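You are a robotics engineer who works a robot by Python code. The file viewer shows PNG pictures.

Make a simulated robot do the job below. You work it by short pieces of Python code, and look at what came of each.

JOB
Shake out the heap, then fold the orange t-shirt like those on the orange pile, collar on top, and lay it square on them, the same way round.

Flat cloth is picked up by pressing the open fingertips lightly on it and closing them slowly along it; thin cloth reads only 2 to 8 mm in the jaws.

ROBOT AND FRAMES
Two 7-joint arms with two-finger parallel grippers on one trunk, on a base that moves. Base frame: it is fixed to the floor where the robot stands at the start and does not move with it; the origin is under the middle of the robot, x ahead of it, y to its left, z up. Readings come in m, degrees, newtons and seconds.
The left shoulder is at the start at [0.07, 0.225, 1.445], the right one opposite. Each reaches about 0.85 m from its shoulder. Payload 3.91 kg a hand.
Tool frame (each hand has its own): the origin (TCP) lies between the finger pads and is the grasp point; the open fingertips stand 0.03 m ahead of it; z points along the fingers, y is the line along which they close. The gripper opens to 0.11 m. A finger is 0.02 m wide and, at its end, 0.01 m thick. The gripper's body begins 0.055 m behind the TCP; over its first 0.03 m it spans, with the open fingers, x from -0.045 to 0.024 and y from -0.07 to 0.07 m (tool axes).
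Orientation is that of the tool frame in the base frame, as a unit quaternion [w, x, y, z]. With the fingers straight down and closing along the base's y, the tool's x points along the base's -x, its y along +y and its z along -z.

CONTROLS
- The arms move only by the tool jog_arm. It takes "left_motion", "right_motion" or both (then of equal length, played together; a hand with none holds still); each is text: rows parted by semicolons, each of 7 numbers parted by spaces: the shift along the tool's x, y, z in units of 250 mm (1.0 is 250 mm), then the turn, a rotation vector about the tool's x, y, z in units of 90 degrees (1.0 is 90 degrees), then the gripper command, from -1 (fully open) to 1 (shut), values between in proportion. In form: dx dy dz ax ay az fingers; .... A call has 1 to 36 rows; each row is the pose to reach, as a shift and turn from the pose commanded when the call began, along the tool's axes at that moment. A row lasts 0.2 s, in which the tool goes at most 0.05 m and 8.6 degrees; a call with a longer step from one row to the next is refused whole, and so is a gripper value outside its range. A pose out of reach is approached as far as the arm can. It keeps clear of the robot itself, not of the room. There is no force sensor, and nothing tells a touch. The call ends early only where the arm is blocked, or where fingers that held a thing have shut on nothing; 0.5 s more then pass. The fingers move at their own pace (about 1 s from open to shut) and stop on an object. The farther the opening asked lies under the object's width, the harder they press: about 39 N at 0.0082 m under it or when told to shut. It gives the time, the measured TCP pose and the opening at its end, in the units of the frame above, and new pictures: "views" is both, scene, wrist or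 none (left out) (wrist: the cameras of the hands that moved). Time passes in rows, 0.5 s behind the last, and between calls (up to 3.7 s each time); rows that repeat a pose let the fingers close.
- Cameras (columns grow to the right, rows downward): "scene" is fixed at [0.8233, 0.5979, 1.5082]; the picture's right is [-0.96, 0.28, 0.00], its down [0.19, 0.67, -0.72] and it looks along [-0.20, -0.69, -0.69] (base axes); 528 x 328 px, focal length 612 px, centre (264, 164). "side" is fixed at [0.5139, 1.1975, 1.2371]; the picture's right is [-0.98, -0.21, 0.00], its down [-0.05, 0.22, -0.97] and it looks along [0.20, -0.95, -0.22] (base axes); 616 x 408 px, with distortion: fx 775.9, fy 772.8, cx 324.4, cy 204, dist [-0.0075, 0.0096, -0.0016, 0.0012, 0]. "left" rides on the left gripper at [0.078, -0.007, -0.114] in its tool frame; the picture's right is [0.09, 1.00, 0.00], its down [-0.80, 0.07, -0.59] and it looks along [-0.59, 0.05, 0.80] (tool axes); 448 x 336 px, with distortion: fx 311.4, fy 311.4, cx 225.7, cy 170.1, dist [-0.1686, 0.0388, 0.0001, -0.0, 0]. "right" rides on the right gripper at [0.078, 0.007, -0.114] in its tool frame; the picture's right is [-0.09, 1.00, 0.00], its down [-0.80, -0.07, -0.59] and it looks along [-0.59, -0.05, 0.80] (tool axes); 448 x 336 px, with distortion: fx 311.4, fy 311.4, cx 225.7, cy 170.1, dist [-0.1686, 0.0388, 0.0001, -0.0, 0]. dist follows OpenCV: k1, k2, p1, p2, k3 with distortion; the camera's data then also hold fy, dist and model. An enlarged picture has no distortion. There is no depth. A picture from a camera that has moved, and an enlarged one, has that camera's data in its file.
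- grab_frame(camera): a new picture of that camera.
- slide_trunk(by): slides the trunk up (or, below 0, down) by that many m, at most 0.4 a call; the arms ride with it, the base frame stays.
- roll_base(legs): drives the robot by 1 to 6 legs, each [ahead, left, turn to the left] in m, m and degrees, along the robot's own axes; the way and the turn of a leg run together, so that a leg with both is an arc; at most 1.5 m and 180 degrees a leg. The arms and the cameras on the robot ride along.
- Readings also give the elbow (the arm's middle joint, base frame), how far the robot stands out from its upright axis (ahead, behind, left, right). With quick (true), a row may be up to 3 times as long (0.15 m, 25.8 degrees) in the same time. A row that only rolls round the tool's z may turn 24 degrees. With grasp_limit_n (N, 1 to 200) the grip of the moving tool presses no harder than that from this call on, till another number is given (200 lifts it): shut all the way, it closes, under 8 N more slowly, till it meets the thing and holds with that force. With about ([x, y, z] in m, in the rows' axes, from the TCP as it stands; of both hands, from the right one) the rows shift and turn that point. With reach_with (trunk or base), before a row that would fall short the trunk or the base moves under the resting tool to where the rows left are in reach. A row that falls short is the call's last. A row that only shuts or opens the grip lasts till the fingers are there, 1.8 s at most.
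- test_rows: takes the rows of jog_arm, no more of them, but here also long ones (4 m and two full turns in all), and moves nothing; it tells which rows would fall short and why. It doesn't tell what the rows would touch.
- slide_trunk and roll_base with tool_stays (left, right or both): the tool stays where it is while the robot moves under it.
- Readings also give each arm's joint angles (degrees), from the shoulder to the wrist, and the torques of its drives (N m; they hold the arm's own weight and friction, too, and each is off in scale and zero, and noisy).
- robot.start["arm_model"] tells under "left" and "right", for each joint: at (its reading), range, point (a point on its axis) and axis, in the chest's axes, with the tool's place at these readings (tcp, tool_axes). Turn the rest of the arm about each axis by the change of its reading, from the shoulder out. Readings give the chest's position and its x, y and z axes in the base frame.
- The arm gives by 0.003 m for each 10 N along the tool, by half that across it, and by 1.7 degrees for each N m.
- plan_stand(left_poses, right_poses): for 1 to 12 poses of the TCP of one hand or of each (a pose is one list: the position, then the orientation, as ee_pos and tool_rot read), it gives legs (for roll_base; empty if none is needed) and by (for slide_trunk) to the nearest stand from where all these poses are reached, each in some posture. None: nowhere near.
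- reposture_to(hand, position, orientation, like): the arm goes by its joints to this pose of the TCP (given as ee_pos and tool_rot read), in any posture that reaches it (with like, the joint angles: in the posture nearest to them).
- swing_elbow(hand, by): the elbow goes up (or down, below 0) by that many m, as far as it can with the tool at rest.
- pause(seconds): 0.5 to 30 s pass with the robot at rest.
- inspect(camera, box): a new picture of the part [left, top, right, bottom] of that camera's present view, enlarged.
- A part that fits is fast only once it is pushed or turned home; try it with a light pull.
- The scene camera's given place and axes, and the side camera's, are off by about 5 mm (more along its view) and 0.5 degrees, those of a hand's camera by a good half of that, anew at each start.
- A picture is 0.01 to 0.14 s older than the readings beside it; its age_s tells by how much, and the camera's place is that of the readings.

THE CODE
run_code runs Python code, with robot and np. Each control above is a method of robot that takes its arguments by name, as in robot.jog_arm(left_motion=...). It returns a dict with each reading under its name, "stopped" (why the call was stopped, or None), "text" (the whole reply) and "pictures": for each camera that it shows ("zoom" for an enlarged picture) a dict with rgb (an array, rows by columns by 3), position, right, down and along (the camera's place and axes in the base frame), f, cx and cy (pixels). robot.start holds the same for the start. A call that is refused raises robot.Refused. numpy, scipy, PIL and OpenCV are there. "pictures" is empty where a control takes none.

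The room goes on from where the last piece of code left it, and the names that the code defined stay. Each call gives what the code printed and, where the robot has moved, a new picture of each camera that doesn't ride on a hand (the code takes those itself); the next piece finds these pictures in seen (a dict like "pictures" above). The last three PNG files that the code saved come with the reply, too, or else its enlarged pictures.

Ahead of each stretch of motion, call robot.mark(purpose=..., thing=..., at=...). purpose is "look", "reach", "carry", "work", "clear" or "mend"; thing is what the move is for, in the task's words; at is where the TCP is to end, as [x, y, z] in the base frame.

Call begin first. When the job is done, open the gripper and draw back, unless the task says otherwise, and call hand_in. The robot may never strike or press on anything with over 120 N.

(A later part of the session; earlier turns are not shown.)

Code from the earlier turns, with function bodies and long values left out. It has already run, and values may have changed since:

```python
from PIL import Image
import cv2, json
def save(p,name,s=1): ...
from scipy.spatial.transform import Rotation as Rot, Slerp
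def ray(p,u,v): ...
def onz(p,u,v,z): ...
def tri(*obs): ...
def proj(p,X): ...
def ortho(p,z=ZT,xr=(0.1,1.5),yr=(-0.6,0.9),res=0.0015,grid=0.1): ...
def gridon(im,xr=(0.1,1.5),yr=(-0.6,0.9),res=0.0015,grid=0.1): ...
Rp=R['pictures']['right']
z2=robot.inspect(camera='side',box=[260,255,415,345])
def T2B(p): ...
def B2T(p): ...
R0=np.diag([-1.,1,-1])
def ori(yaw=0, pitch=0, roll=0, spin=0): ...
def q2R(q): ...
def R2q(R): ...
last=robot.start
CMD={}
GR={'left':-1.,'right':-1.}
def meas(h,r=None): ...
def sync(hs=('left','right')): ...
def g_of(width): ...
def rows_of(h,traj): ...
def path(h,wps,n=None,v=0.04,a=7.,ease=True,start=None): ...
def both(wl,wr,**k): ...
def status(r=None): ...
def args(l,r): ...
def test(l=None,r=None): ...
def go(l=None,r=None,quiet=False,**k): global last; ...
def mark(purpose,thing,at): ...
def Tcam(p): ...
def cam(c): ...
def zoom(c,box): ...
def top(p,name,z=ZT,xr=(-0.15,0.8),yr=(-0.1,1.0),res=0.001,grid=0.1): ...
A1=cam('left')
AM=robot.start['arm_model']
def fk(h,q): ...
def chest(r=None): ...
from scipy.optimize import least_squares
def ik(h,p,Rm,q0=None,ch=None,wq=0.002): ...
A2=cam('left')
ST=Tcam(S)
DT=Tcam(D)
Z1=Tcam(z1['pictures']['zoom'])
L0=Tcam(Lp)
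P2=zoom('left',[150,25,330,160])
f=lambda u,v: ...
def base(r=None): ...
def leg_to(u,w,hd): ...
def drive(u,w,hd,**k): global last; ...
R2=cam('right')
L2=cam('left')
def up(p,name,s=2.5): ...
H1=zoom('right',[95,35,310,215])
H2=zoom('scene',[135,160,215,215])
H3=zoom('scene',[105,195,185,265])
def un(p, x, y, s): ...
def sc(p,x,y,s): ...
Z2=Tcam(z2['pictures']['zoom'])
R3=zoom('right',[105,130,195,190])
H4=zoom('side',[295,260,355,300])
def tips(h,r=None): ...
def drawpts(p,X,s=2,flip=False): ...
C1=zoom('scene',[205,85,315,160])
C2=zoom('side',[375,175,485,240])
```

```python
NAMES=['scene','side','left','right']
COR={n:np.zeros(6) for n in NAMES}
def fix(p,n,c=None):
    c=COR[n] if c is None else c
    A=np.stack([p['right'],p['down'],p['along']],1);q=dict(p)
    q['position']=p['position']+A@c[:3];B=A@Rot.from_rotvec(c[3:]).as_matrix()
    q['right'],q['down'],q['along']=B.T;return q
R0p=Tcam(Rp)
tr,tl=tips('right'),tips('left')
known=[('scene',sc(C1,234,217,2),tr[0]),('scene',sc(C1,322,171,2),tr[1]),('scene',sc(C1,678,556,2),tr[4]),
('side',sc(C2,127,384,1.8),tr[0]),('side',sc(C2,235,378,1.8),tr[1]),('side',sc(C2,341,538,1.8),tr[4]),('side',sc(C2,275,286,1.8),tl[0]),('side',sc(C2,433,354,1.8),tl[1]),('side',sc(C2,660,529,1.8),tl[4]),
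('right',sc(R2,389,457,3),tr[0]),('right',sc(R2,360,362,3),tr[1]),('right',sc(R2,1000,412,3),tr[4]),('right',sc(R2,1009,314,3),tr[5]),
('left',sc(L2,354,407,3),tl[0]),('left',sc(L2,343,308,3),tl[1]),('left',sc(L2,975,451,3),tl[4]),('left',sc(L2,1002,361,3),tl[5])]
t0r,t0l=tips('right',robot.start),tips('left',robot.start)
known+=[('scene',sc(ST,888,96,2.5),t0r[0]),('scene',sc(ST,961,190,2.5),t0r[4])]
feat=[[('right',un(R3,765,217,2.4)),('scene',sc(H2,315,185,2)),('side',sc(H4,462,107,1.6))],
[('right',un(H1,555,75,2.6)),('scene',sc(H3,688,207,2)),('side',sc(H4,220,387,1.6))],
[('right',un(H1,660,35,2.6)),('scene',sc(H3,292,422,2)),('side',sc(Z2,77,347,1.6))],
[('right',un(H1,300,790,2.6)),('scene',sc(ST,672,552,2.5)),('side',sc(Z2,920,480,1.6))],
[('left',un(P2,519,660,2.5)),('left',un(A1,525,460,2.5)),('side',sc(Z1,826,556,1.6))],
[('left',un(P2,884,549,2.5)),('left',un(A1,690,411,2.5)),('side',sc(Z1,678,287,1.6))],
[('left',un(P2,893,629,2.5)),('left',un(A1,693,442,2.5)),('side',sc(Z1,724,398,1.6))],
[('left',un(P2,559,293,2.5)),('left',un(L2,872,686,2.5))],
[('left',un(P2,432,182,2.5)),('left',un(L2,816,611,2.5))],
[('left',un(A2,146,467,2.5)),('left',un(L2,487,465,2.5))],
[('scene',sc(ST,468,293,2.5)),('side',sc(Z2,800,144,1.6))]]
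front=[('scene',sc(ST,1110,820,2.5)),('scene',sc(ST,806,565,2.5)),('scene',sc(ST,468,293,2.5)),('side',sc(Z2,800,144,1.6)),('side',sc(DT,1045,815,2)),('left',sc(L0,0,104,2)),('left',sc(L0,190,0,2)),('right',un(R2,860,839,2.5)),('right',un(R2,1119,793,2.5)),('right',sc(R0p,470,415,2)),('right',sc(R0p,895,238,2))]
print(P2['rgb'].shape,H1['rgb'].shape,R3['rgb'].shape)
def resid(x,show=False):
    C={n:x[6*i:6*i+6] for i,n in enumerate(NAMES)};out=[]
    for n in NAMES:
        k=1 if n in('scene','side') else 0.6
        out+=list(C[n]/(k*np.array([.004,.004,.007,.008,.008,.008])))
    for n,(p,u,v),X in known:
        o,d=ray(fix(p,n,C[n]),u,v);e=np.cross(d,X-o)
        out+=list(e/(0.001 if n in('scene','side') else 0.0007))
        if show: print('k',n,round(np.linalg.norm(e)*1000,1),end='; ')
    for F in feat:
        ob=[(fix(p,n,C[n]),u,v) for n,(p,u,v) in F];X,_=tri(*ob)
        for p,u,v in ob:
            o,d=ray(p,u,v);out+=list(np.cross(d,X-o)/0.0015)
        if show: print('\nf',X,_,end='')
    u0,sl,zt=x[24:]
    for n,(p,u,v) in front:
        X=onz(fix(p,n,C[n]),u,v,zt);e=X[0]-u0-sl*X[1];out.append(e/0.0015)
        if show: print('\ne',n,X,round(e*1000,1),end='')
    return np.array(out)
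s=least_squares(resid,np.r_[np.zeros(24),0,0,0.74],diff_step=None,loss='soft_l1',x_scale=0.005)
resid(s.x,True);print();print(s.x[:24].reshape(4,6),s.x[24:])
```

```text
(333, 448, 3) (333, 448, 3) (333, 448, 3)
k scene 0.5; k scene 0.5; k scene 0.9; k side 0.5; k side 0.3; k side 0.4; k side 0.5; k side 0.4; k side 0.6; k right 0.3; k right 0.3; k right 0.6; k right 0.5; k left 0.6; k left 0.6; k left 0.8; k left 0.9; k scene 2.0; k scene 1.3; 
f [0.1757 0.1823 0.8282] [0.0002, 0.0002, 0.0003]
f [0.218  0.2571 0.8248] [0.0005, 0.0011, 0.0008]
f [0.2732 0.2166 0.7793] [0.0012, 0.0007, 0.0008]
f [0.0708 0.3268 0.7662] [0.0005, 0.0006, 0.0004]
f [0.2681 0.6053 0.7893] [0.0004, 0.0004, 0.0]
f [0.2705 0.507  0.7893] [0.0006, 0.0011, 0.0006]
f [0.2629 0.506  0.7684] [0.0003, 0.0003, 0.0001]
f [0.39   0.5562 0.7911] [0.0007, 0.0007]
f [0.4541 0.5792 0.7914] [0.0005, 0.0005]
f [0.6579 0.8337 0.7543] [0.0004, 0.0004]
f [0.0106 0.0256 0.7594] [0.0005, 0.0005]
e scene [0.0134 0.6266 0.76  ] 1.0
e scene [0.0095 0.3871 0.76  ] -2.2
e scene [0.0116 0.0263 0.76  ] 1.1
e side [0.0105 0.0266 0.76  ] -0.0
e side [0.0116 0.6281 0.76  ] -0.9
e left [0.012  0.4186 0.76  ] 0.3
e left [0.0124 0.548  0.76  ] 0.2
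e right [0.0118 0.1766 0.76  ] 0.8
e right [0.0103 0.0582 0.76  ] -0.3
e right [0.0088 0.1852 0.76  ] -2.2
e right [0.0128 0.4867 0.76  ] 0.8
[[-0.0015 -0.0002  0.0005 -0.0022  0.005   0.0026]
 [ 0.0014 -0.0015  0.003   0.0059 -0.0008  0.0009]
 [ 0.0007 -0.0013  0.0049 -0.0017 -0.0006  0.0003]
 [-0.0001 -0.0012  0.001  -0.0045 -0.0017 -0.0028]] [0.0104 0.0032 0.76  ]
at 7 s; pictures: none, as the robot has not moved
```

```python
for i,n in enumerate(NAMES): COR[n]=s.x[6*i:6*i+6].copy()
ZT=0.759
def cam(c): return fix(Tcam(robot.grab_frame(camera=c)['pictures'][c]),c)
def zoom(c,box): return fix(Tcam(robot.inspect(camera=c,box=[int(b) for b in box])['pictures']['zoom']),c)
def top(p,name,z=ZT,xr=(-0.15,0.8),yr=(-0.1,1.0),res=0.001,grid=0.1):
    im=gridon(ortho(p,z,xr,yr,res),xr,yr,res,grid)
    if name: Image.fromarray(im).save(name)
    return im
top(fix(P2,'left'),'o1.png',z=0.79,xr=(0.22,0.58),yr=(0.40,0.72),res=0.0004,grid=0.05)
top(fix(A2,'left'),'o2.png',xr=(0.0,0.75),yr=(-0.1,1.0))
fR3,fH2,fH4,fH1=fix(R3,'right'),fix(H2,'scene'),fix(H4,'side'),fix(H1,'right')
print('ridge stitch top',tri(un(fR3,742,360,2.4),sc(fH2,412,186,2)))
print('ridge stitch far',tri(un(fR3,728,318,2.4),sc(fH2,372,210,2)))
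X=tri(un(fR3,742,360,2.4),sc(fH2,412,186,2))[0]
for nm,(x,y) in dict(end=(375,145),mid=(600,320),hole=(450,420),far=(880,656)).items(): print(nm,onz(*sc(fH2,x,y,2),X[2]),onz(*sc(fH2,x,y,2),X[2]-0.015))
print('near hem fold',tri(un(fH1,955,525,2.6),sc(fH2,735,100,2)))
print('valley',tri(un(fR3,660,620,2.4),sc(fH2,560,282,2)))
print('armpit fold',tri(un(fR3,345,243,2.4),sc(fH2,392,455,2)))
```

```text
ridge stitch top (array([0.1636, 0.1864, 0.8232]), [0.0001, 0.0001])
ridge stitch far (array([0.1694, 0.1856, 0.8217]), [0.0003, 0.0003])
end [0.163  0.1767 0.8232] [0.1557 0.1631 0.8082]
mid [0.1593 0.2227 0.8232] [0.1519 0.21   0.8082]
hole [0.1842 0.2245 0.8232] [0.1773 0.2119 0.8082]
far [0.167  0.2926 0.8232] [0.1598 0.2815 0.8082]
near hem fold (array([0.1076, 0.1808, 0.7974]), [0.0017, 0.0017])
valley (array([0.149 , 0.1938, 0.8021]), [0.0015, 0.0015])
armpit fold (array([0.188 , 0.2152, 0.8115]), [0.0003, 0.0003])
at 7 s; pictures: o1.png, o2.png
```

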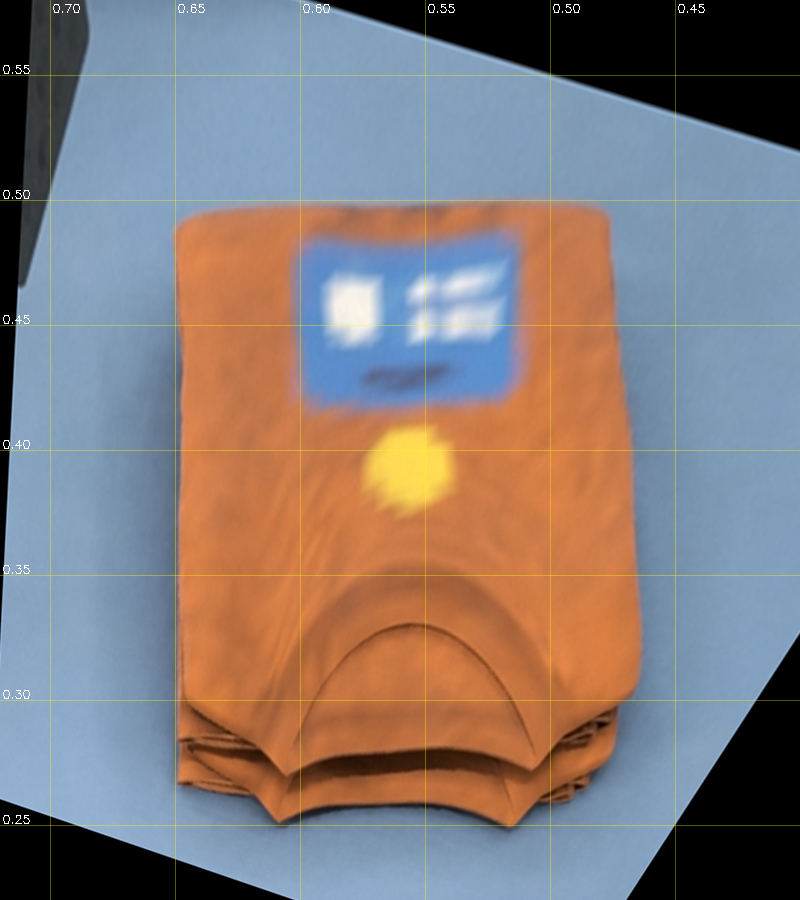

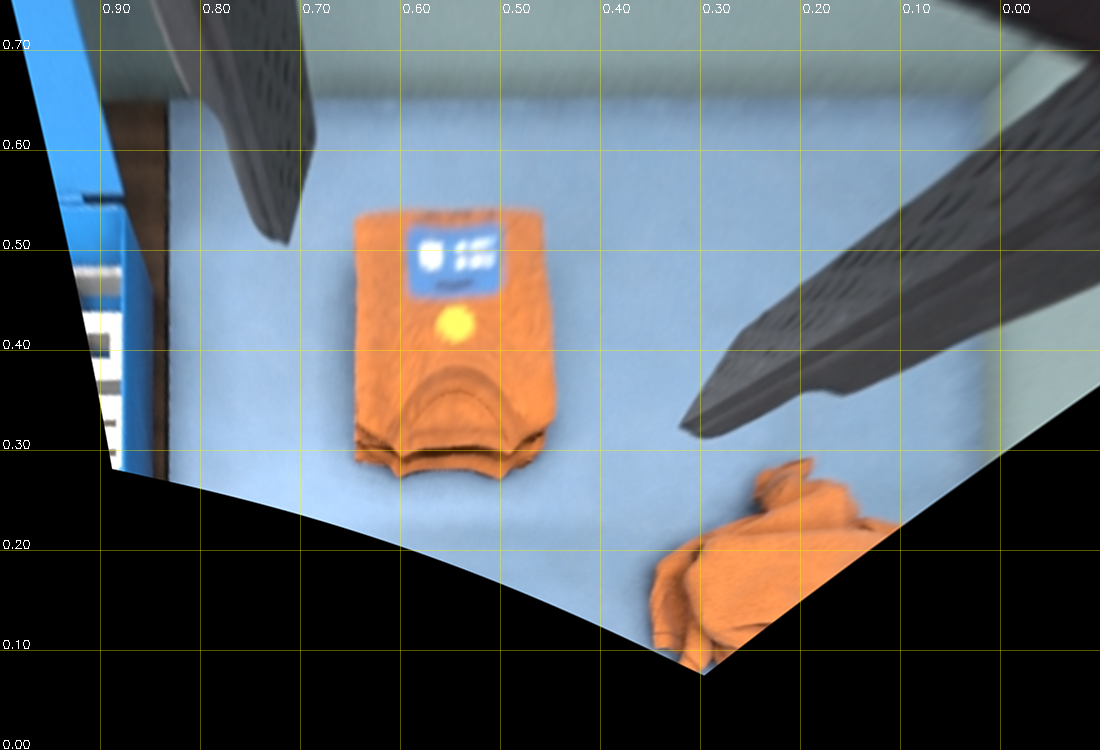

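```python
def chp(u,w,hd,z):
    Rz=Rot.from_euler('z',hd,degrees=True).as_matrix();return np.array([u,w,z])+Rz@np.array([0.005,0,0]),Rz
def aim(d,y):
    z=np.array(d,float);z/=np.linalg.norm(z);y=np.array(y,float);y-=z*(y@z);y/=np.linalg.norm(y);return np.stack([np.cross(y,z),y,z],1)
Rg=ori(yaw=-90,pitch=25)
print(Rg)
poses={'left':[('grasp',[0.155,0.205,0.828],Rg),('high',[0.17,0.42,1.38],ori(pitch=70,spin=-90,yaw=-25)),('layfar',[0.42,0.41,1.22],ori(pitch=60,spin=-90,yaw=-15)),('laynear',[0.05,0.41,0.80],ori(pitch=45,spin=-90,yaw=-15)),('collar',[0.46,0.33,0.79],ori(pitch=25,yaw=-20))],
'right':[('wait',[-0.06,0.2,0.98],ori(pitch=30)),('second',[0.15,0.40,1.08],ori(pitch=80,yaw=30,spin=90)),('layfar',[0.42,0.09,1.22],ori(pitch=60,spin=90)),('laynear',[0.05,0.09,0.80],ori(pitch=45,spin=90)),('collar',[0.46,0.17,0.79],ori(pitch=25))]}
for st in [(-0.27,0.42,-20,1.36),(-0.27,0.40,-12,1.33),(-0.3,0.42,-15,1.30)]:
    print(st)
    for h in poses:
        for nm,p,Rm in poses[h]:
            print('  ',h,nm,*ik(h,p,Rm,q0=[20,5,0,80,0,-60,0],ch=chp(*st)))
```

```text
[[-0.      1.      0.    ]
 [ 0.9063  0.     -0.4226]
 [-0.4226  0.     -0.9063]]
(-0.27, 0.42, -20, 1.36)
   left grasp [ 10.  -8. -19.  69. -32. -61. -20.] 0.0 0.0 [-0.079  0.538  1.072]
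   left high [  30.  -23.   -3.  144.  -48. -115.  -58.] 0.038 4.7 [-0.02   0.442  1.132]
   left layfar [ 29.  26. -13. 107. -33. -70. -32.] 0.0 0.0 [0.058 0.674 1.133]
   left laynear [-21.  21. -56.  95.  52. -27. -70.] 0.0 0.0 [-0.183  0.725  1.09 ]
   left collar [ 50.  -4.  -9.   7.  -0. -29.  10.] 0.028 3.4 [0.092 0.5   1.185]
   right wait [-49.  27. -23. 144.  17. -59.  -2.] 0.0 0.0 [-0.505  0.129  1.168]
   right second [  3.  23. -57. 116.   6. -20. -76.] 0.0 0.0 [-0.292  0.082  1.078]
   right layfar [ 51.  11. -23.  73. -35. -49. -46.] 0.0 0.0 [-0.069  0.056  1.19 ]
   right laynear [-13.  41. -36.  95.   3. -19. -55.] 0.0 0.0 [-0.381  0.021  1.128]
   right collar [ 51. -15. -11.   7.  -0. -25.  -2.] 0.095 9.7 [-0.03   0.179  1.196]
(-0.27, 0.4, -12, 1.33)
   left grasp [ 10. -12. -21.  70. -35. -66. -22.] 0.0 0.0 [-0.099  0.521  1.047]
   left high [  66.   36.  -54.  144.   68. -115.  -96.] 0.012 0.2 [0.109 0.717 1.24 ]
   left layfar [ 38.  17. -16. 101. -37. -71. -35.] 0.0 0.0 [0.051 0.645 1.114]
   left laynear [-20.  24. -58. 102.  49. -30. -75.] 0.0 0.0 [-0.216  0.728  1.063]
   left collar [ 53. -10. -11.   7.  -0. -32.   7.] 0.03 3.9 [0.075 0.5   1.168]
   right wait [  54.   49. -101.  144.  -84.  -75.  172.] 0.021 2.2 [-0.127 -0.079  1.203]
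   right second [ -1.  24. -55. 123.  14. -26. -80.] 0.0 0.0 [-0.262  0.057  1.05 ]
   right layfar [ 47.  16. -15.  83. -43. -56. -40.] 0.0 0.0 [-0.043  0.04   1.149]
   right laynear [-25.  46. -30. 105.  10. -23. -52.] 0.0 0.0 [-0.366 -0.023  1.127]
   right collar [ 53. -10.  -8.   7.  -0. -30.   1.] 0.055 6.7 [0.007 0.167 1.171]
(-0.3, 0.42, -15, 1.3)
   left grasp [ 14. -15. -15.  70. -35. -71. -23.] 0.0 0.0 [-0.107  0.516  1.026]
   left high [  39.  -12.  -10.  141.  -16. -113.  -76.] 0.0 0.0 [0.004 0.503 1.087]
   left layfar [ 44.  15. -13.  96. -38. -73. -37.] 0.0 0.0 [0.053 0.635 1.104]
   left laynear [-17.  24. -57. 106.  52. -36. -78.] 0.0 0.0 [-0.216  0.738  1.028]
   left collar [ 56.  -8.  -9.   7.  -0. -34.   8.] 0.033 4.6 [0.063 0.508 1.151]
   right wait [-26.  13.  -1. 144. -84. -77.  82.] 0.025 1.8 [-0.413  0.145  1.028]
   right second [  8.  23. -52. 122.   5. -30. -71.] 0.0 0.0 [-0.269  0.07   1.023]
   right layfar [ 58.  11. -16.  69. -41. -53. -45.] 0.0 0.0 [-0.053  0.065  1.16 ]
   right laynear [-19.  46. -27. 106.   0. -27. -50.] 0.0 0.0 [-0.396 -0.004  1.09 ]
   right collar [ 56. -12.  -7.   7.  -0. -30.  -2.] 0.073 9.1 [-0.027  0.179  1.156]
at 7 s; pictures: none, as the robot has not moved
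```

```python
def jac(h,q):
    p,Rm,_=fk(h,q);J=np.zeros((6,7))
    for i in range(7):
        q2=np.array(q,float);q2[i]+=0.01;p2,R2_,_=fk(h,q2)
        J[:3,i]=(p2-p)/np.radians(0.01);J[3:,i]=Rot.from_matrix(R2_@Rm.T).as_rotvec()/np.radians(0.01)
    return p,Rm,J
def sim(h,traj,q0=None,ch=None,show=True,every=3):
    c,Rc=ch or chest();q=np.array(last[h+'_joint angles'] if q0 is None else q0,float);rg=np.array(AM[h]['range']);out=[]
    for k,(p,Rm,g) in enumerate(traj):
        pt=Rc.T@(p-c);Rt=Rc.T@Rm
        for it in range(6):
            a,b,J=jac(h,q);e=np.r_[pt-a,Rot.from_matrix(Rt@b.T).as_rotvec()]
            free=np.ones(7,bool)
            for _ in range(3):
                Jf=J*free;dq=np.degrees(Jf.T@np.linalg.solve(Jf@Jf.T+1e-5*np.eye(6),e))*(0.5 if it<2 else 1)
                bad=((q+dq<rg[:,0]+1)|(q+dq>rg[:,1]-1))&free
                if not bad.any(): break
                free&=~bad
            q=np.clip(q+np.clip(dq,-15,15),rg[:,0],rg[:,1])
        a,b,pts=fk(h,q);out.append((q.copy(),Rc@pts[3]+c,Rc@pts[5]+c,np.linalg.norm(a-pt)))
        if show and (k%every==every-1 or k==len(traj)-1): print(h,k,q.round(0),'elbow',out[-1][1].round(2),'wrist',out[-1][2].round(2),'err',round(out[-1][3],3))
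    return out
def ride(p,Rm,st_from,st_to):
    Ra=Rot.from_euler('z',st_from[2],degrees=True).as_matrix();Rb=Rot.from_euler('z',st_to[2],degrees=True).as_matrix();D_=Rb@Ra.T
    return D_@(np.array(p)-[st_from[0],st_from[1],0])+[st_to[0],st_to[1],0],D_@Rm
now=(*base()[0],base()[1]);SA=(-0.22,0.44,-22)
tipG=np.array([0.155,0.195,0.80]);tcpG=tipG-0.03*Rg[:,2]
pre=tcpG-0.14*Rg[:,2]
pl,Rl=ride(pre,Rg,SA,now);pr,Rr=ride([-0.04,0.19,1.0],ori(yaw=-10,pitch=30),SA,now)
print(pl,pr)
tl_,tr_=both([(pl,Rl,g_of(0.036))],[(pr,Rr,None)])
ol=sim('left',tl_);orr=sim('right',tr_)
test(l=tl_,r=tr_)
sim('left',path('left',[(tcpG,Rg,None)],start=(pre,Rg,0)),q0=ol[-1][0],ch=chp(*SA,1.447));
```

```text
[0.0609 0.4354 0.9541] [-0.0893  0.2892  1.    ]
left 2 [  4.  -5.  17. 105. -56. -83.  25.] elbow [-0.24  0.65  1.15] wrist [0.08 0.7  1.23] err 0.0
left 5 [ -2.  -3.   7. 104. -58. -76.  21.] elbow [-0.27  0.66  1.15] wrist [0.06 0.64 1.2 ] err 0.0
left 8 [ -3.   2.  -7. 100. -55. -69.  15.] elbow [-0.28  0.68  1.15] wrist [0.04 0.58 1.16] err 0.0
left 11 [ -0.   3. -20.  93. -51. -63.   7.] elbow [-0.26  0.69  1.15] wrist [0.03 0.52 1.13] err 0.0
left 12 [  1.   3. -22.  91. -51. -63.   6.] elbow [-0.26  0.69  1.15] wrist [0.03 0.51 1.13] err 0.0
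right 2 [-14.   4. -14. 110.   6. -90.   5.] elbow [-0.33  0.21  1.15] wrist [0.02 0.29 1.17] err 0.0
right 5 [-27.   9. -15. 121.   6. -79.   5.] elbow [-0.39  0.18  1.17] wrist [-0.05  0.28  1.17] err 0.0
right 8 [-40.  16. -17. 129.   8. -65.   5.] elbow [-0.45  0.15  1.21] wrist [-0.11  0.28  1.17] err 0.0
right 11 [-51.  23. -19. 133.  14. -49.   3.] elbow [-0.48  0.11  1.26] wrist [-0.17  0.27  1.17] err 0.0
right 12 [-53.  23. -19. 134.  15. -47.   3.] elbow [-0.49  0.11  1.27] wrist [-0.18  0.27  1.16] err 0.0
every row is in reach
left 2 [  7.   3. -32.  75. -35. -52.  -2.] elbow [-0.02  0.61  1.15] wrist [0.15 0.32 1.06] err 0.0
left 5 [ 14.  -2. -38.  53. -26. -41.  -8.] elbow [0.   0.56 1.16] wrist [0.15 0.29 1.  ] err 0.0
at 7 s; pictures: scene, side
```

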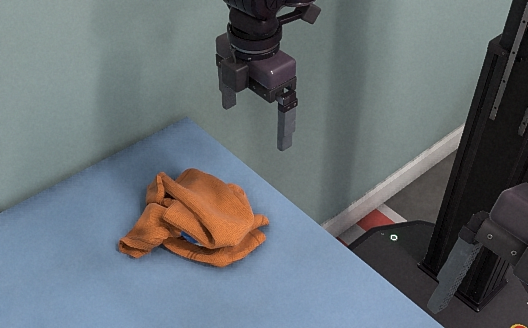

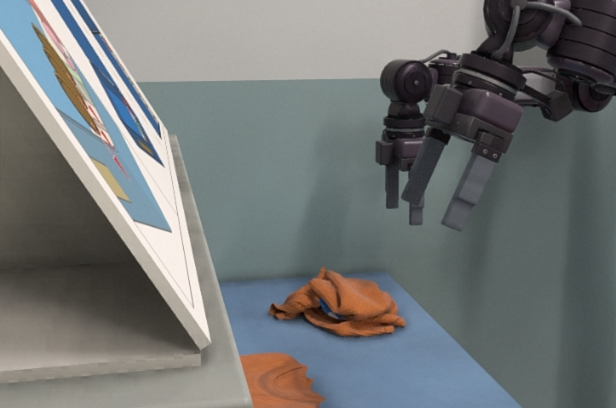

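```python
for d,pt,z,yw in [((-0.075,0.285),15,0.96,0),((-0.075,0.27),15,0.95,0),((-0.075,0.285),20,0.97,-15),((-0.075,0.285),20,0.97,15)]:
    t=path('right',[([*d,z],ori(yaw=yw,pitch=pt),None)]);o=sim('right',t,every=99);print(ride([*d,z],R0,now,SA)[0],ride(o[-1][1],R0,now,SA)[0])
```

```text
right 5 [-37.  22. -24. 125.  17. -68.  16.] elbow [-0.43  0.12  1.21] wrist [-0.12  0.29  1.14] err 0.0
[-0.0284  0.1806  0.96  ] [-0.423   0.1639  1.2129]
right 5 [-41.  16. -17. 123.  13. -66.  11.] elbow [-0.45  0.15  1.21] wrist [-0.12  0.27  1.13] err 0.0
[-0.0342  0.1667  0.95  ] [-0.429   0.1967  1.2146]
right 5 [-21.  41. -50. 125.  41. -71.  37.] elbow [-0.35  0.04  1.22] wrist [-0.14  0.3   1.15] err 0.0
[-0.0284  0.1806  0.97  ] [-0.3762  0.0579  1.2226]
right 5 [-46.  12. -12. 128.   3. -61.  -0.] elbow [-0.47  0.16  1.23] wrist [-0.14  0.27  1.15] err 0.0
[-0.0284  0.1806  0.97  ] [-0.4428  0.2235  1.2275]
at 7 s; pictures: none, as the robot has not moved
```

```python
tl_,tr_=both([(pl,Rl,g_of(0.036))],[([-0.075,0.28,0.96],ori(yaw=15,pitch=18),None)])
mark('reach','hem corner of the t-shirt in the heap',pre)
go(l=tl_,r=tr_)
if not last['stopped'] and B2T(last['right_elbow'])[1]>0.11:
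    drive(*SA)
    L3=cam('left');up(L3,'l.png')
```

```text
left tcp [0.0599 0.4356 0.956 ] z [ 0.16 -0.38 -0.91] y [0.92 0.39 0.  ] w 0.0361 elbow [-0.262  0.684  1.147] q [0.0, 3.1, -21.8, 92.1, -50.6, -63.8, 5.6]
right tcp [-0.0754  0.2793  0.9618] z [ 0.3   0.08 -0.95] y [-0.26  0.97  0.  ] w 0.1099 elbow [-0.474  0.176  1.224] q [-45.2, 9.9, -10.3, 126.2, 0.6, -61.9, -1.1]
base [-0.352   0.4505] 0.7 chest z 1.4467 t 10.4 stopped None
left tcp [0.1532 0.272  0.9568] z [ 0.01 -0.42 -0.91] y [1.   0.   0.01] w 0.0361 elbow [-0.048  0.624  1.147] q [-0.3, 3.3, -21.5, 92.4, -51.0, -63.4, 5.4]
right tcp [-0.0317  0.1782  0.9625] z [ 0.31 -0.04 -0.95] y [ 0.13  0.99 -0.  ] w 0.1099 elbow [-0.438  0.233  1.225] q [-45.5, 10.0, -10.4, 126.3, 0.7, -61.8, -1.2]
base [-0.2197  0.4382] -22.4 chest z 1.4467 t 12.1 stopped None
at 12 s; pictures: scene, side, l.png
```

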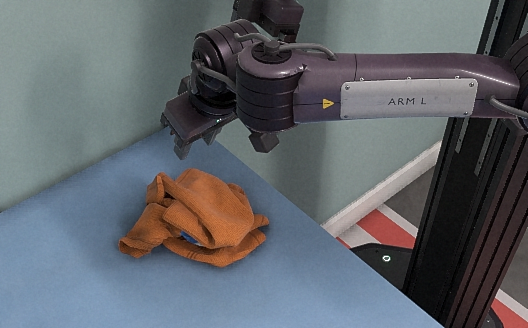

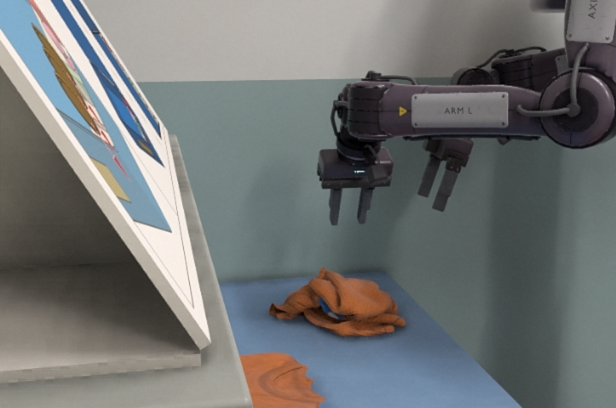

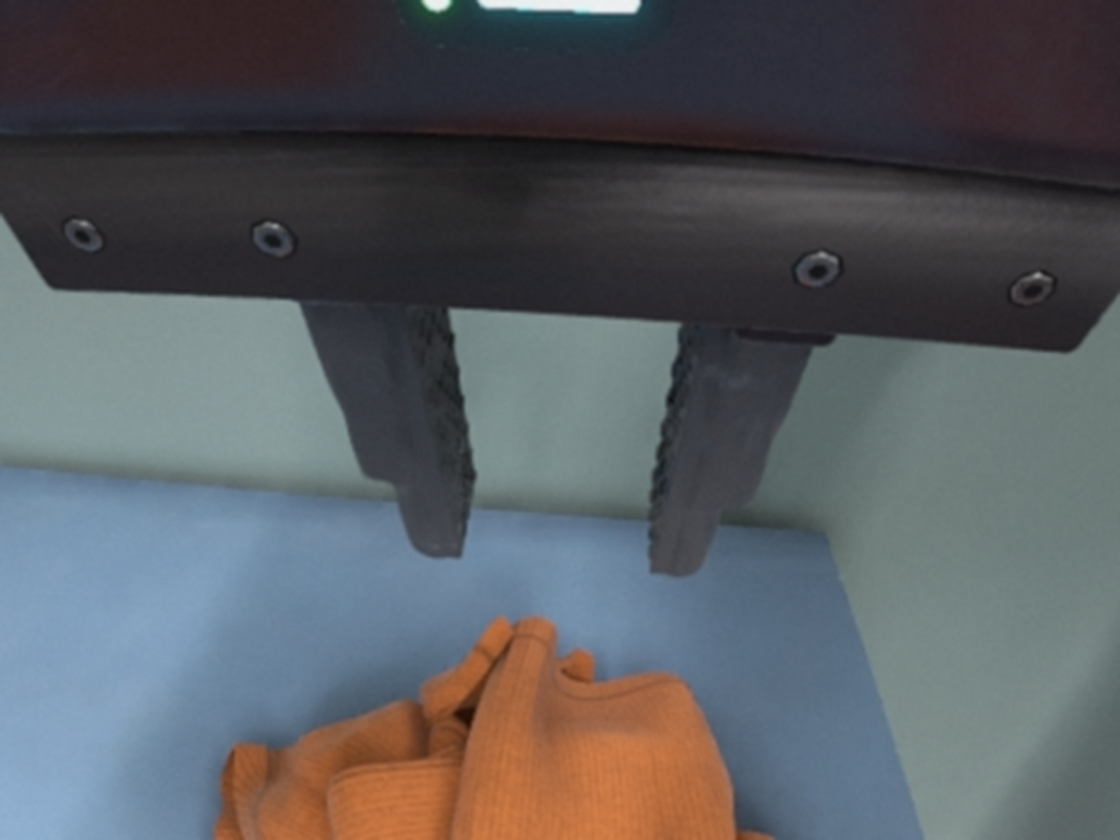

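```python
G1=zoom('left',[195,30,295,105]);up(G1,'l.png',2.4)
Xs=np.array([[0.1636,0.1864,0.8232],[0.1757,0.1823,0.8282],[0.188,0.2152,0.8115]])
Image.fromarray(drawpts(G1,Xs,2.4,True)).save('l.png')
```

```text
at 12 s; pictures: l.png
```

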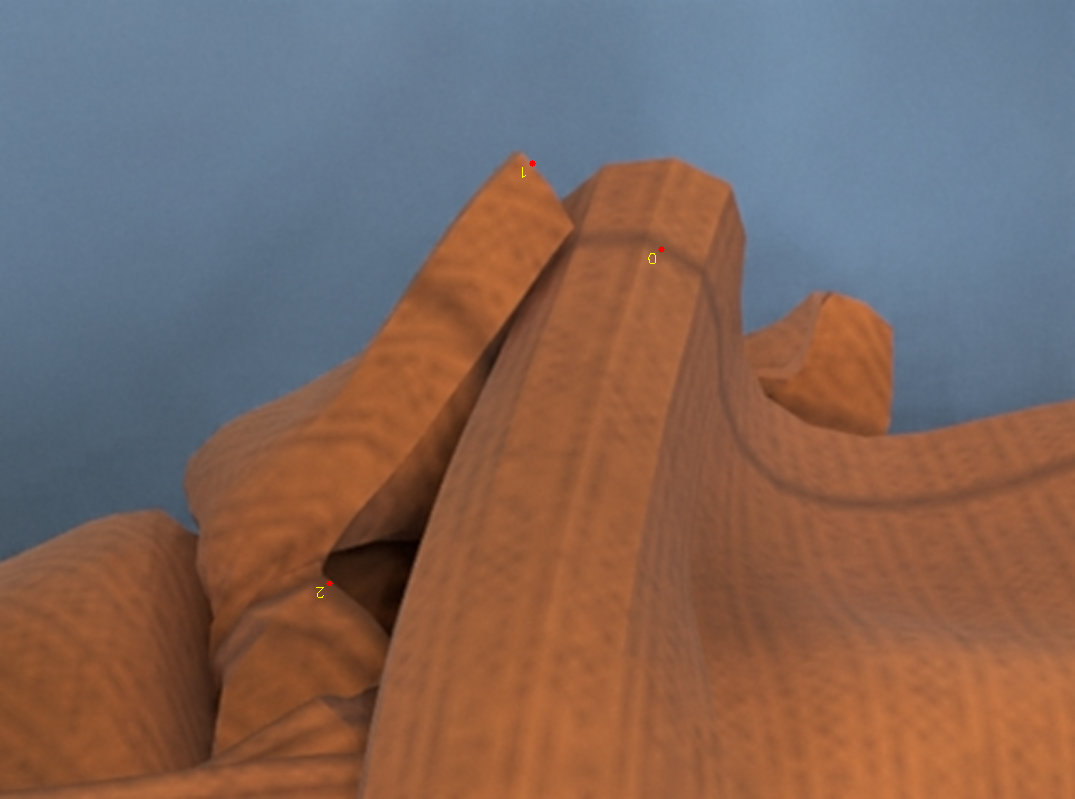

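```python
def tcp(tip,Rm): return np.array(tip,float)-0.03*Rm[:,2]
Rg2=ori(yaw=-96,pitch=25)
t=path('left',[(tcp([0.161,0.224,0.85],Rg2),Rg2,None)],ease=False,v=0.035)
t+=path('left',[(tcp([0.161,0.212,0.822],Rg2),Rg2,None),(tcp([0.158,0.198,0.802],Rg2),Rg2,None)],start=t[-1],v=0.016,ease=False)
mark('reach','hem corner of the t-shirt in the heap',t[-1][0])
go(l=t)
G2=zoom('left',[150,30,330,165]);up(G2,'l.png',2.2)
save(zoom('side',[285,240,375,300]),'z1.png',1.5);save(zoom('scene',[125,140,225,210]),'z2.png',1.8)
```

```text
left tcp [0.1613 0.2097 0.8299] z [-0.05 -0.42 -0.91] y [ 0.99 -0.11 -0.  ] w 0.0361 elbow [0.014 0.563 1.163] q [15.8, -2.1, -35.9, 52.7, -30.5, -41.9, -11.7]
right tcp [-0.0297  0.1768  0.9617] z [ 0.31 -0.04 -0.95] y [0.13 0.99 0.  ] w 0.1099 elbow [-0.438  0.233  1.225] q [-45.4, 10.0, -10.4, 126.3, 0.7, -61.8, -1.2]
base [-0.2193  0.4382] -22.4 chest z 1.4467 t 14.1 stopped None
at 14 s; pictures: scene, side, l.png, z1.png, z2.png
```

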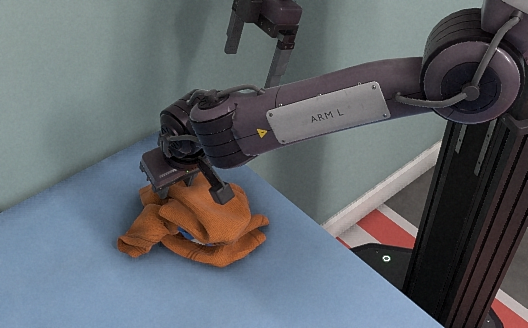

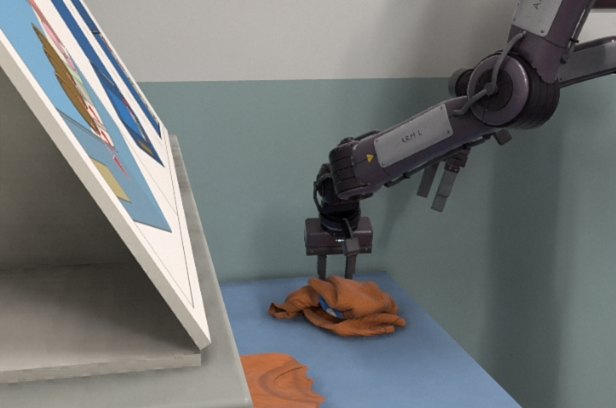

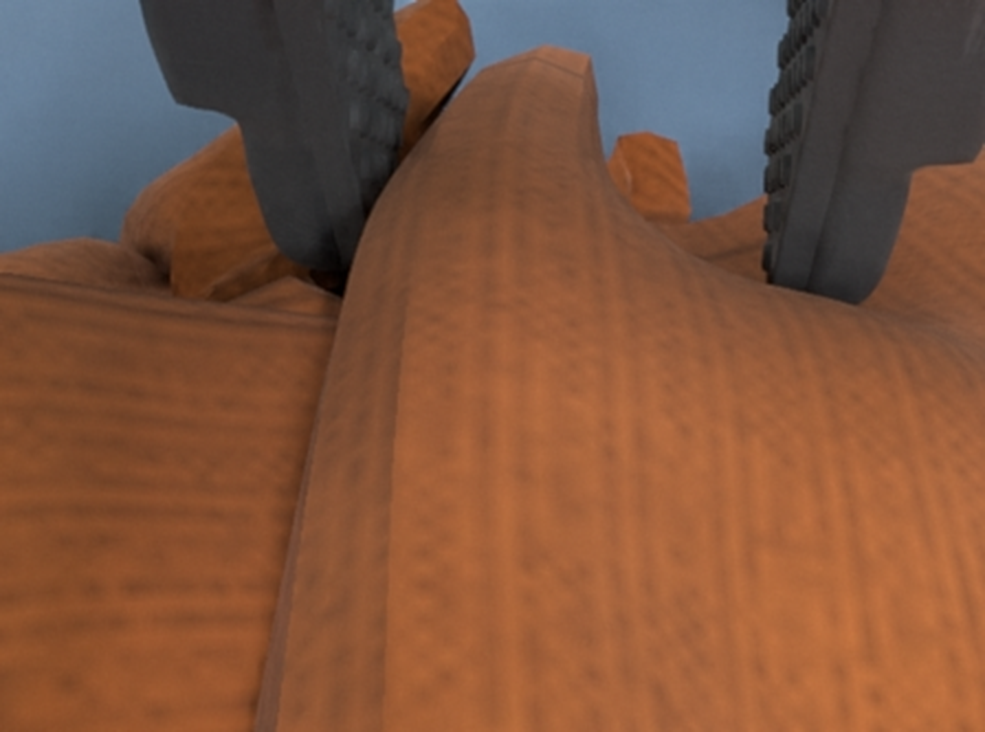

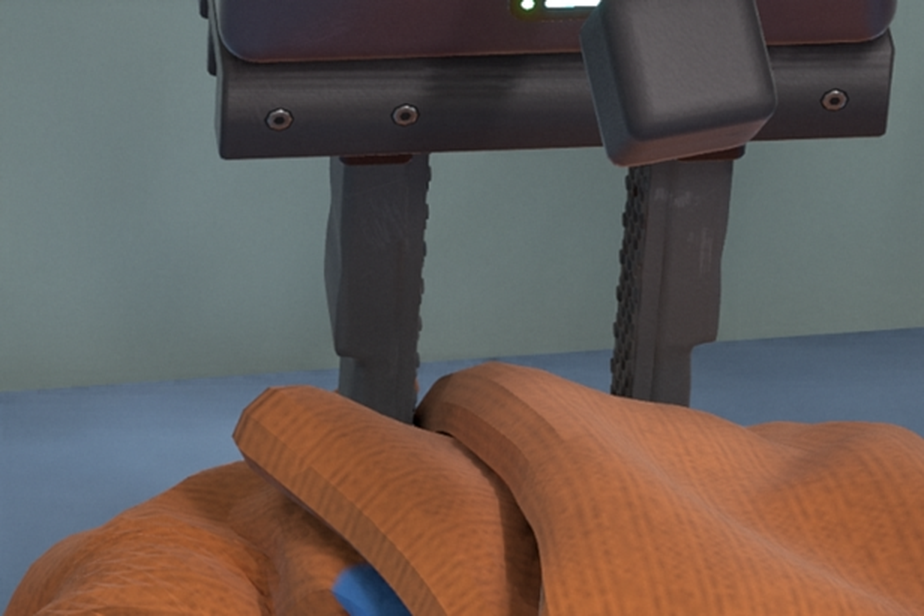

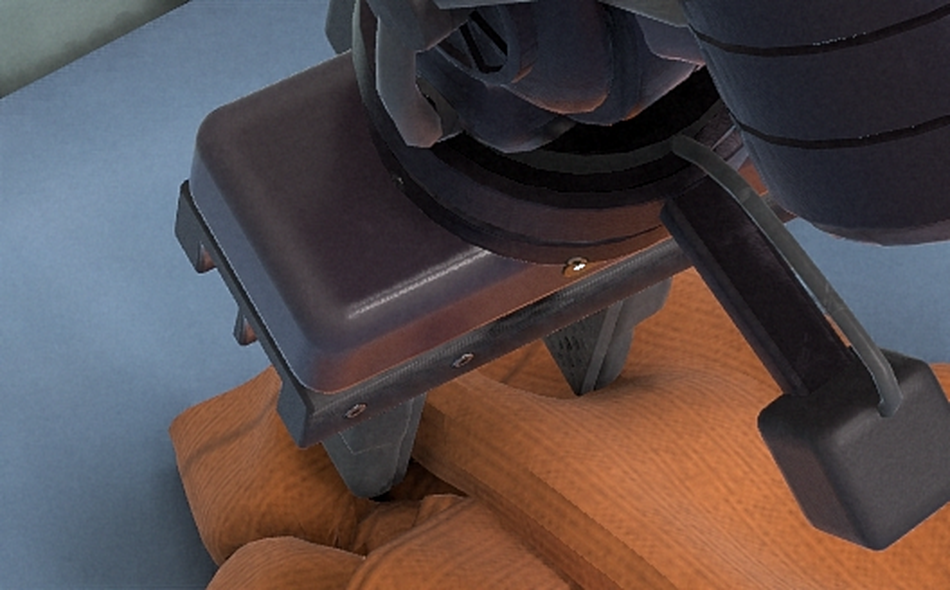

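```python
p=tcp([0.159,0.196,0.796],Rg2)
g0=GR['left']
t=[(p,Rg2,g0),(p,Rg2,g0+0.15),(p,Rg2,g0+0.3),(p,Rg2,g0+0.45),(p,Rg2,1.0),(p,Rg2,1.0)]
go(l=t)
G3=zoom('left',[150,30,330,165]);up(G3,'l.png',2.2)
save(zoom('side',[285,240,375,300]),'z1.png',1.5)
```

```text
left tcp [0.1619 0.2074 0.8245] z [-0.05 -0.42 -0.91] y [ 0.99 -0.1  -0.01] w 0.0044 elbow [0.017 0.558 1.165] q [16.6, -2.8, -35.9, 50.3, -30.1, -40.6, -12.3]
right tcp [-0.0295  0.1765  0.9616] z [ 0.31 -0.04 -0.95] y [0.13 0.99 0.  ] w 0.1099 elbow [-0.438  0.233  1.225] q [-45.4, 10.0, -10.4, 126.3, 0.7, -61.8, -1.2]
base [-0.2193  0.4382] -22.4 chest z 1.4467 t 17.5 stopped None
at 18 s; pictures: scene, side, l.png, z1.png
```

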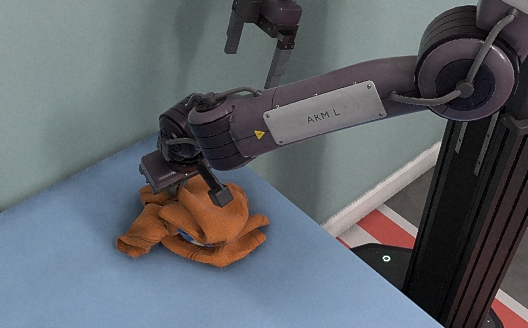

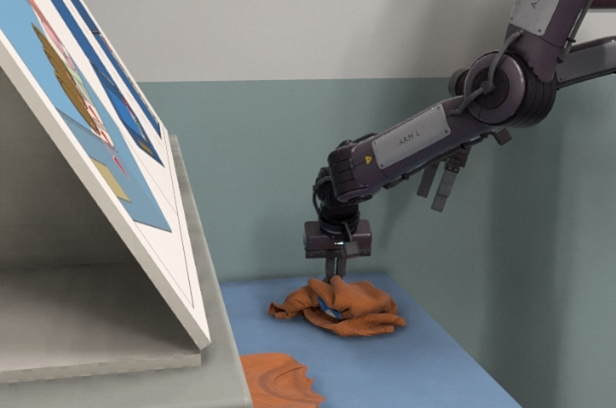

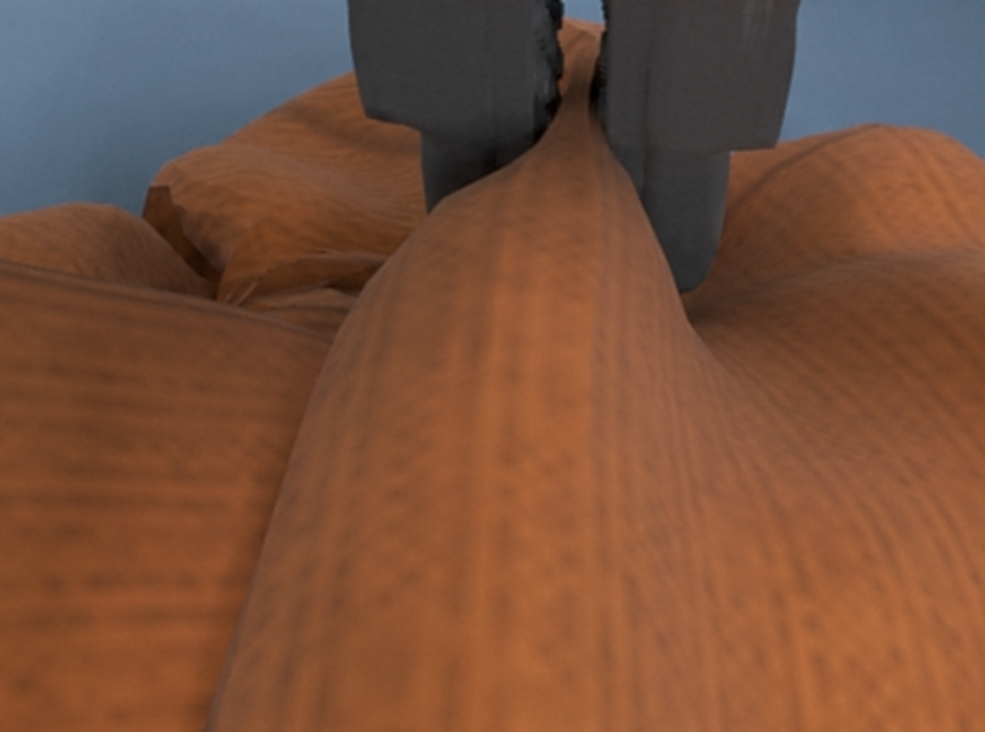

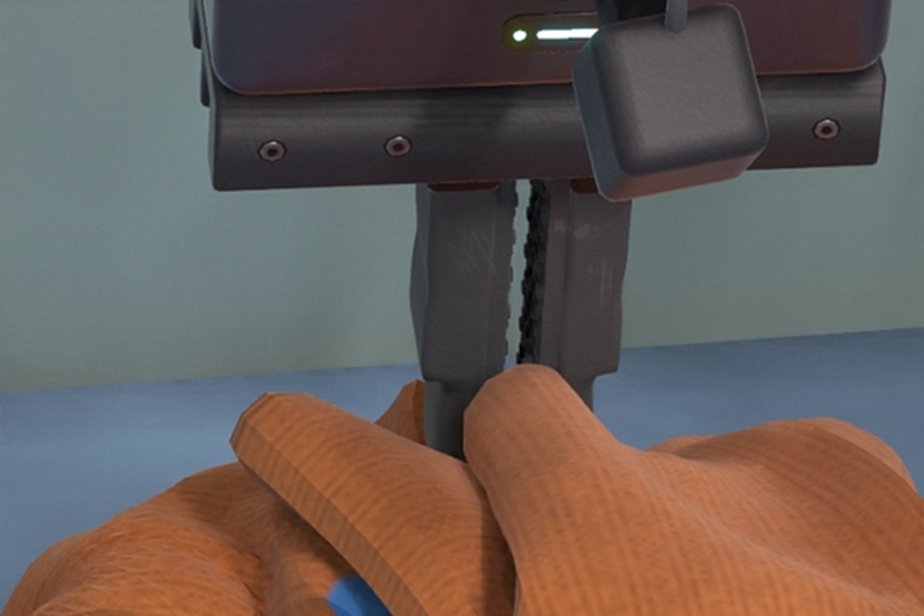

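```python
up1=[([0.19,0.235,1.0],ori(yaw=-85,pitch=40),None),([0.26,0.27,1.40],ori(yaw=-62,pitch=85),None)]
t=path('left',up1,v=0.045);print(len(t));sim('left',t);test(l=t)
```

```text
16
left 2 [  7.   3. -28.  75. -39. -46.  -3.] elbow [-0.01  0.6   1.15] wrist [0.17 0.32 1.07] err 0.0
left 5 [  1.   3. -16.  98. -53. -50.  10.] elbow [-0.04  0.62  1.15] wrist [0.18 0.37 1.17] err 0.0
left 8 [ -1.  -0.  -8. 114. -61. -47.  21.] elbow [-0.06  0.61  1.15] wrist [0.17 0.41 1.25] err 0.0
left 11 [  3.  -4.  -2. 125. -65. -45.  33.] elbow [-0.04  0.59  1.15] wrist [0.17 0.43 1.33] err 0.0
left 14 [ 12.  -8.   0. 130. -63. -47.  39.] elbow [-0.01  0.55  1.16] wrist [0.17 0.44 1.41] err 0.0
left 15 [ 13.  -8.   0. 131. -62. -47.  40.] elbow [-0.    0.55  1.16] wrist [0.17 0.44 1.42] err 0.0
every row is in reach
at 18 s; pictures: scene, side
```

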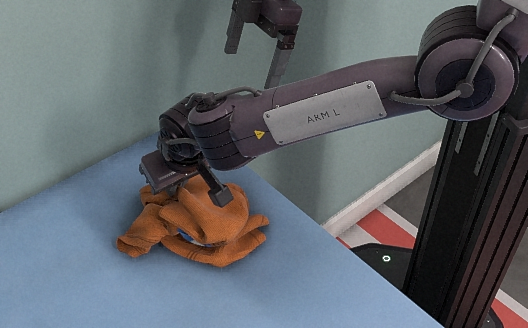

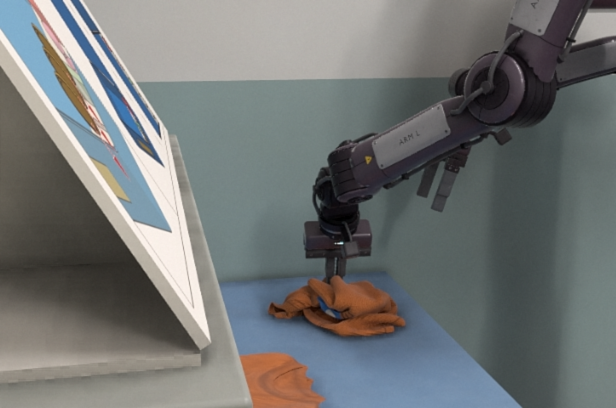

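```python
def hold(h,n,start=None):
    p,Rm=(start or CMD[h])[:2];return [(p,Rm,start[2] if start else GR[h])]*n
tl_=path('left',up1,v=0.045)
tr_=path('right',[([0.07,0.22,1.05],ori(yaw=12,pitch=70),None)],n=11)
tr_=hold('right',len(tl_)-len(tr_))+tr_
o=sim('right',tr_,every=4)
if min(x[1][1] for x in o)>0.13:
    mark('work','lift the t-shirt out of the heap',tl_[-1][0])
    go(l=tl_,r=tr_)
    K1=cam('right');up(K1,'r.png',2)
    K2=zoom('side',[190,0,450,345]);save(K2,'z1.png',2)
    K3=zoom('scene',[0,0,300,290]);save(K3,'z2.png',2)
```

```text
right 3 [-45.  10. -11. 126.   1. -62.  -1.] elbow [-0.44  0.23  1.22] wrist [-0.09  0.19  1.14] err 0.0
right 7 [-49.   9.  -8. 128.  -8. -49.   0.] elbow [-0.45  0.24  1.23] wrist [-0.1   0.19  1.15] err 0.0
right 11 [-49.  11.  -6. 127. -17. -24.   1.] elbow [-0.45  0.23  1.24] wrist [-0.11  0.19  1.14] err 0.0
right 15 [-45.  13.  -6. 122. -21.  -5.  -1.] elbow [-0.44  0.22  1.23] wrist [-0.1   0.18  1.11] err 0.0
left tcp [0.2635 0.2679 1.4008] z [ 0.46 -0.88 -0.09] y [ 0.88  0.47 -0.  ] w 0.0041 elbow [0.007 0.557 1.163] q [14.2, -5.8, -0.8, 130.7, -61.2, -46.9, 42.3]
right tcp [0.0721 0.2197 1.0497] z [ 0.92  0.19 -0.35] y [-0.21  0.98  0.  ] w 0.1099 elbow [-0.441  0.22   1.227] q [-45.5, 12.2, -5.7, 121.9, -21.5, -4.9, -1.3]
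base [-0.2193  0.4382] -22.4 chest z 1.4471 t 21.8 stopped None
at 23 s; pictures: scene, side, r.png, z1.png, z2.png
```

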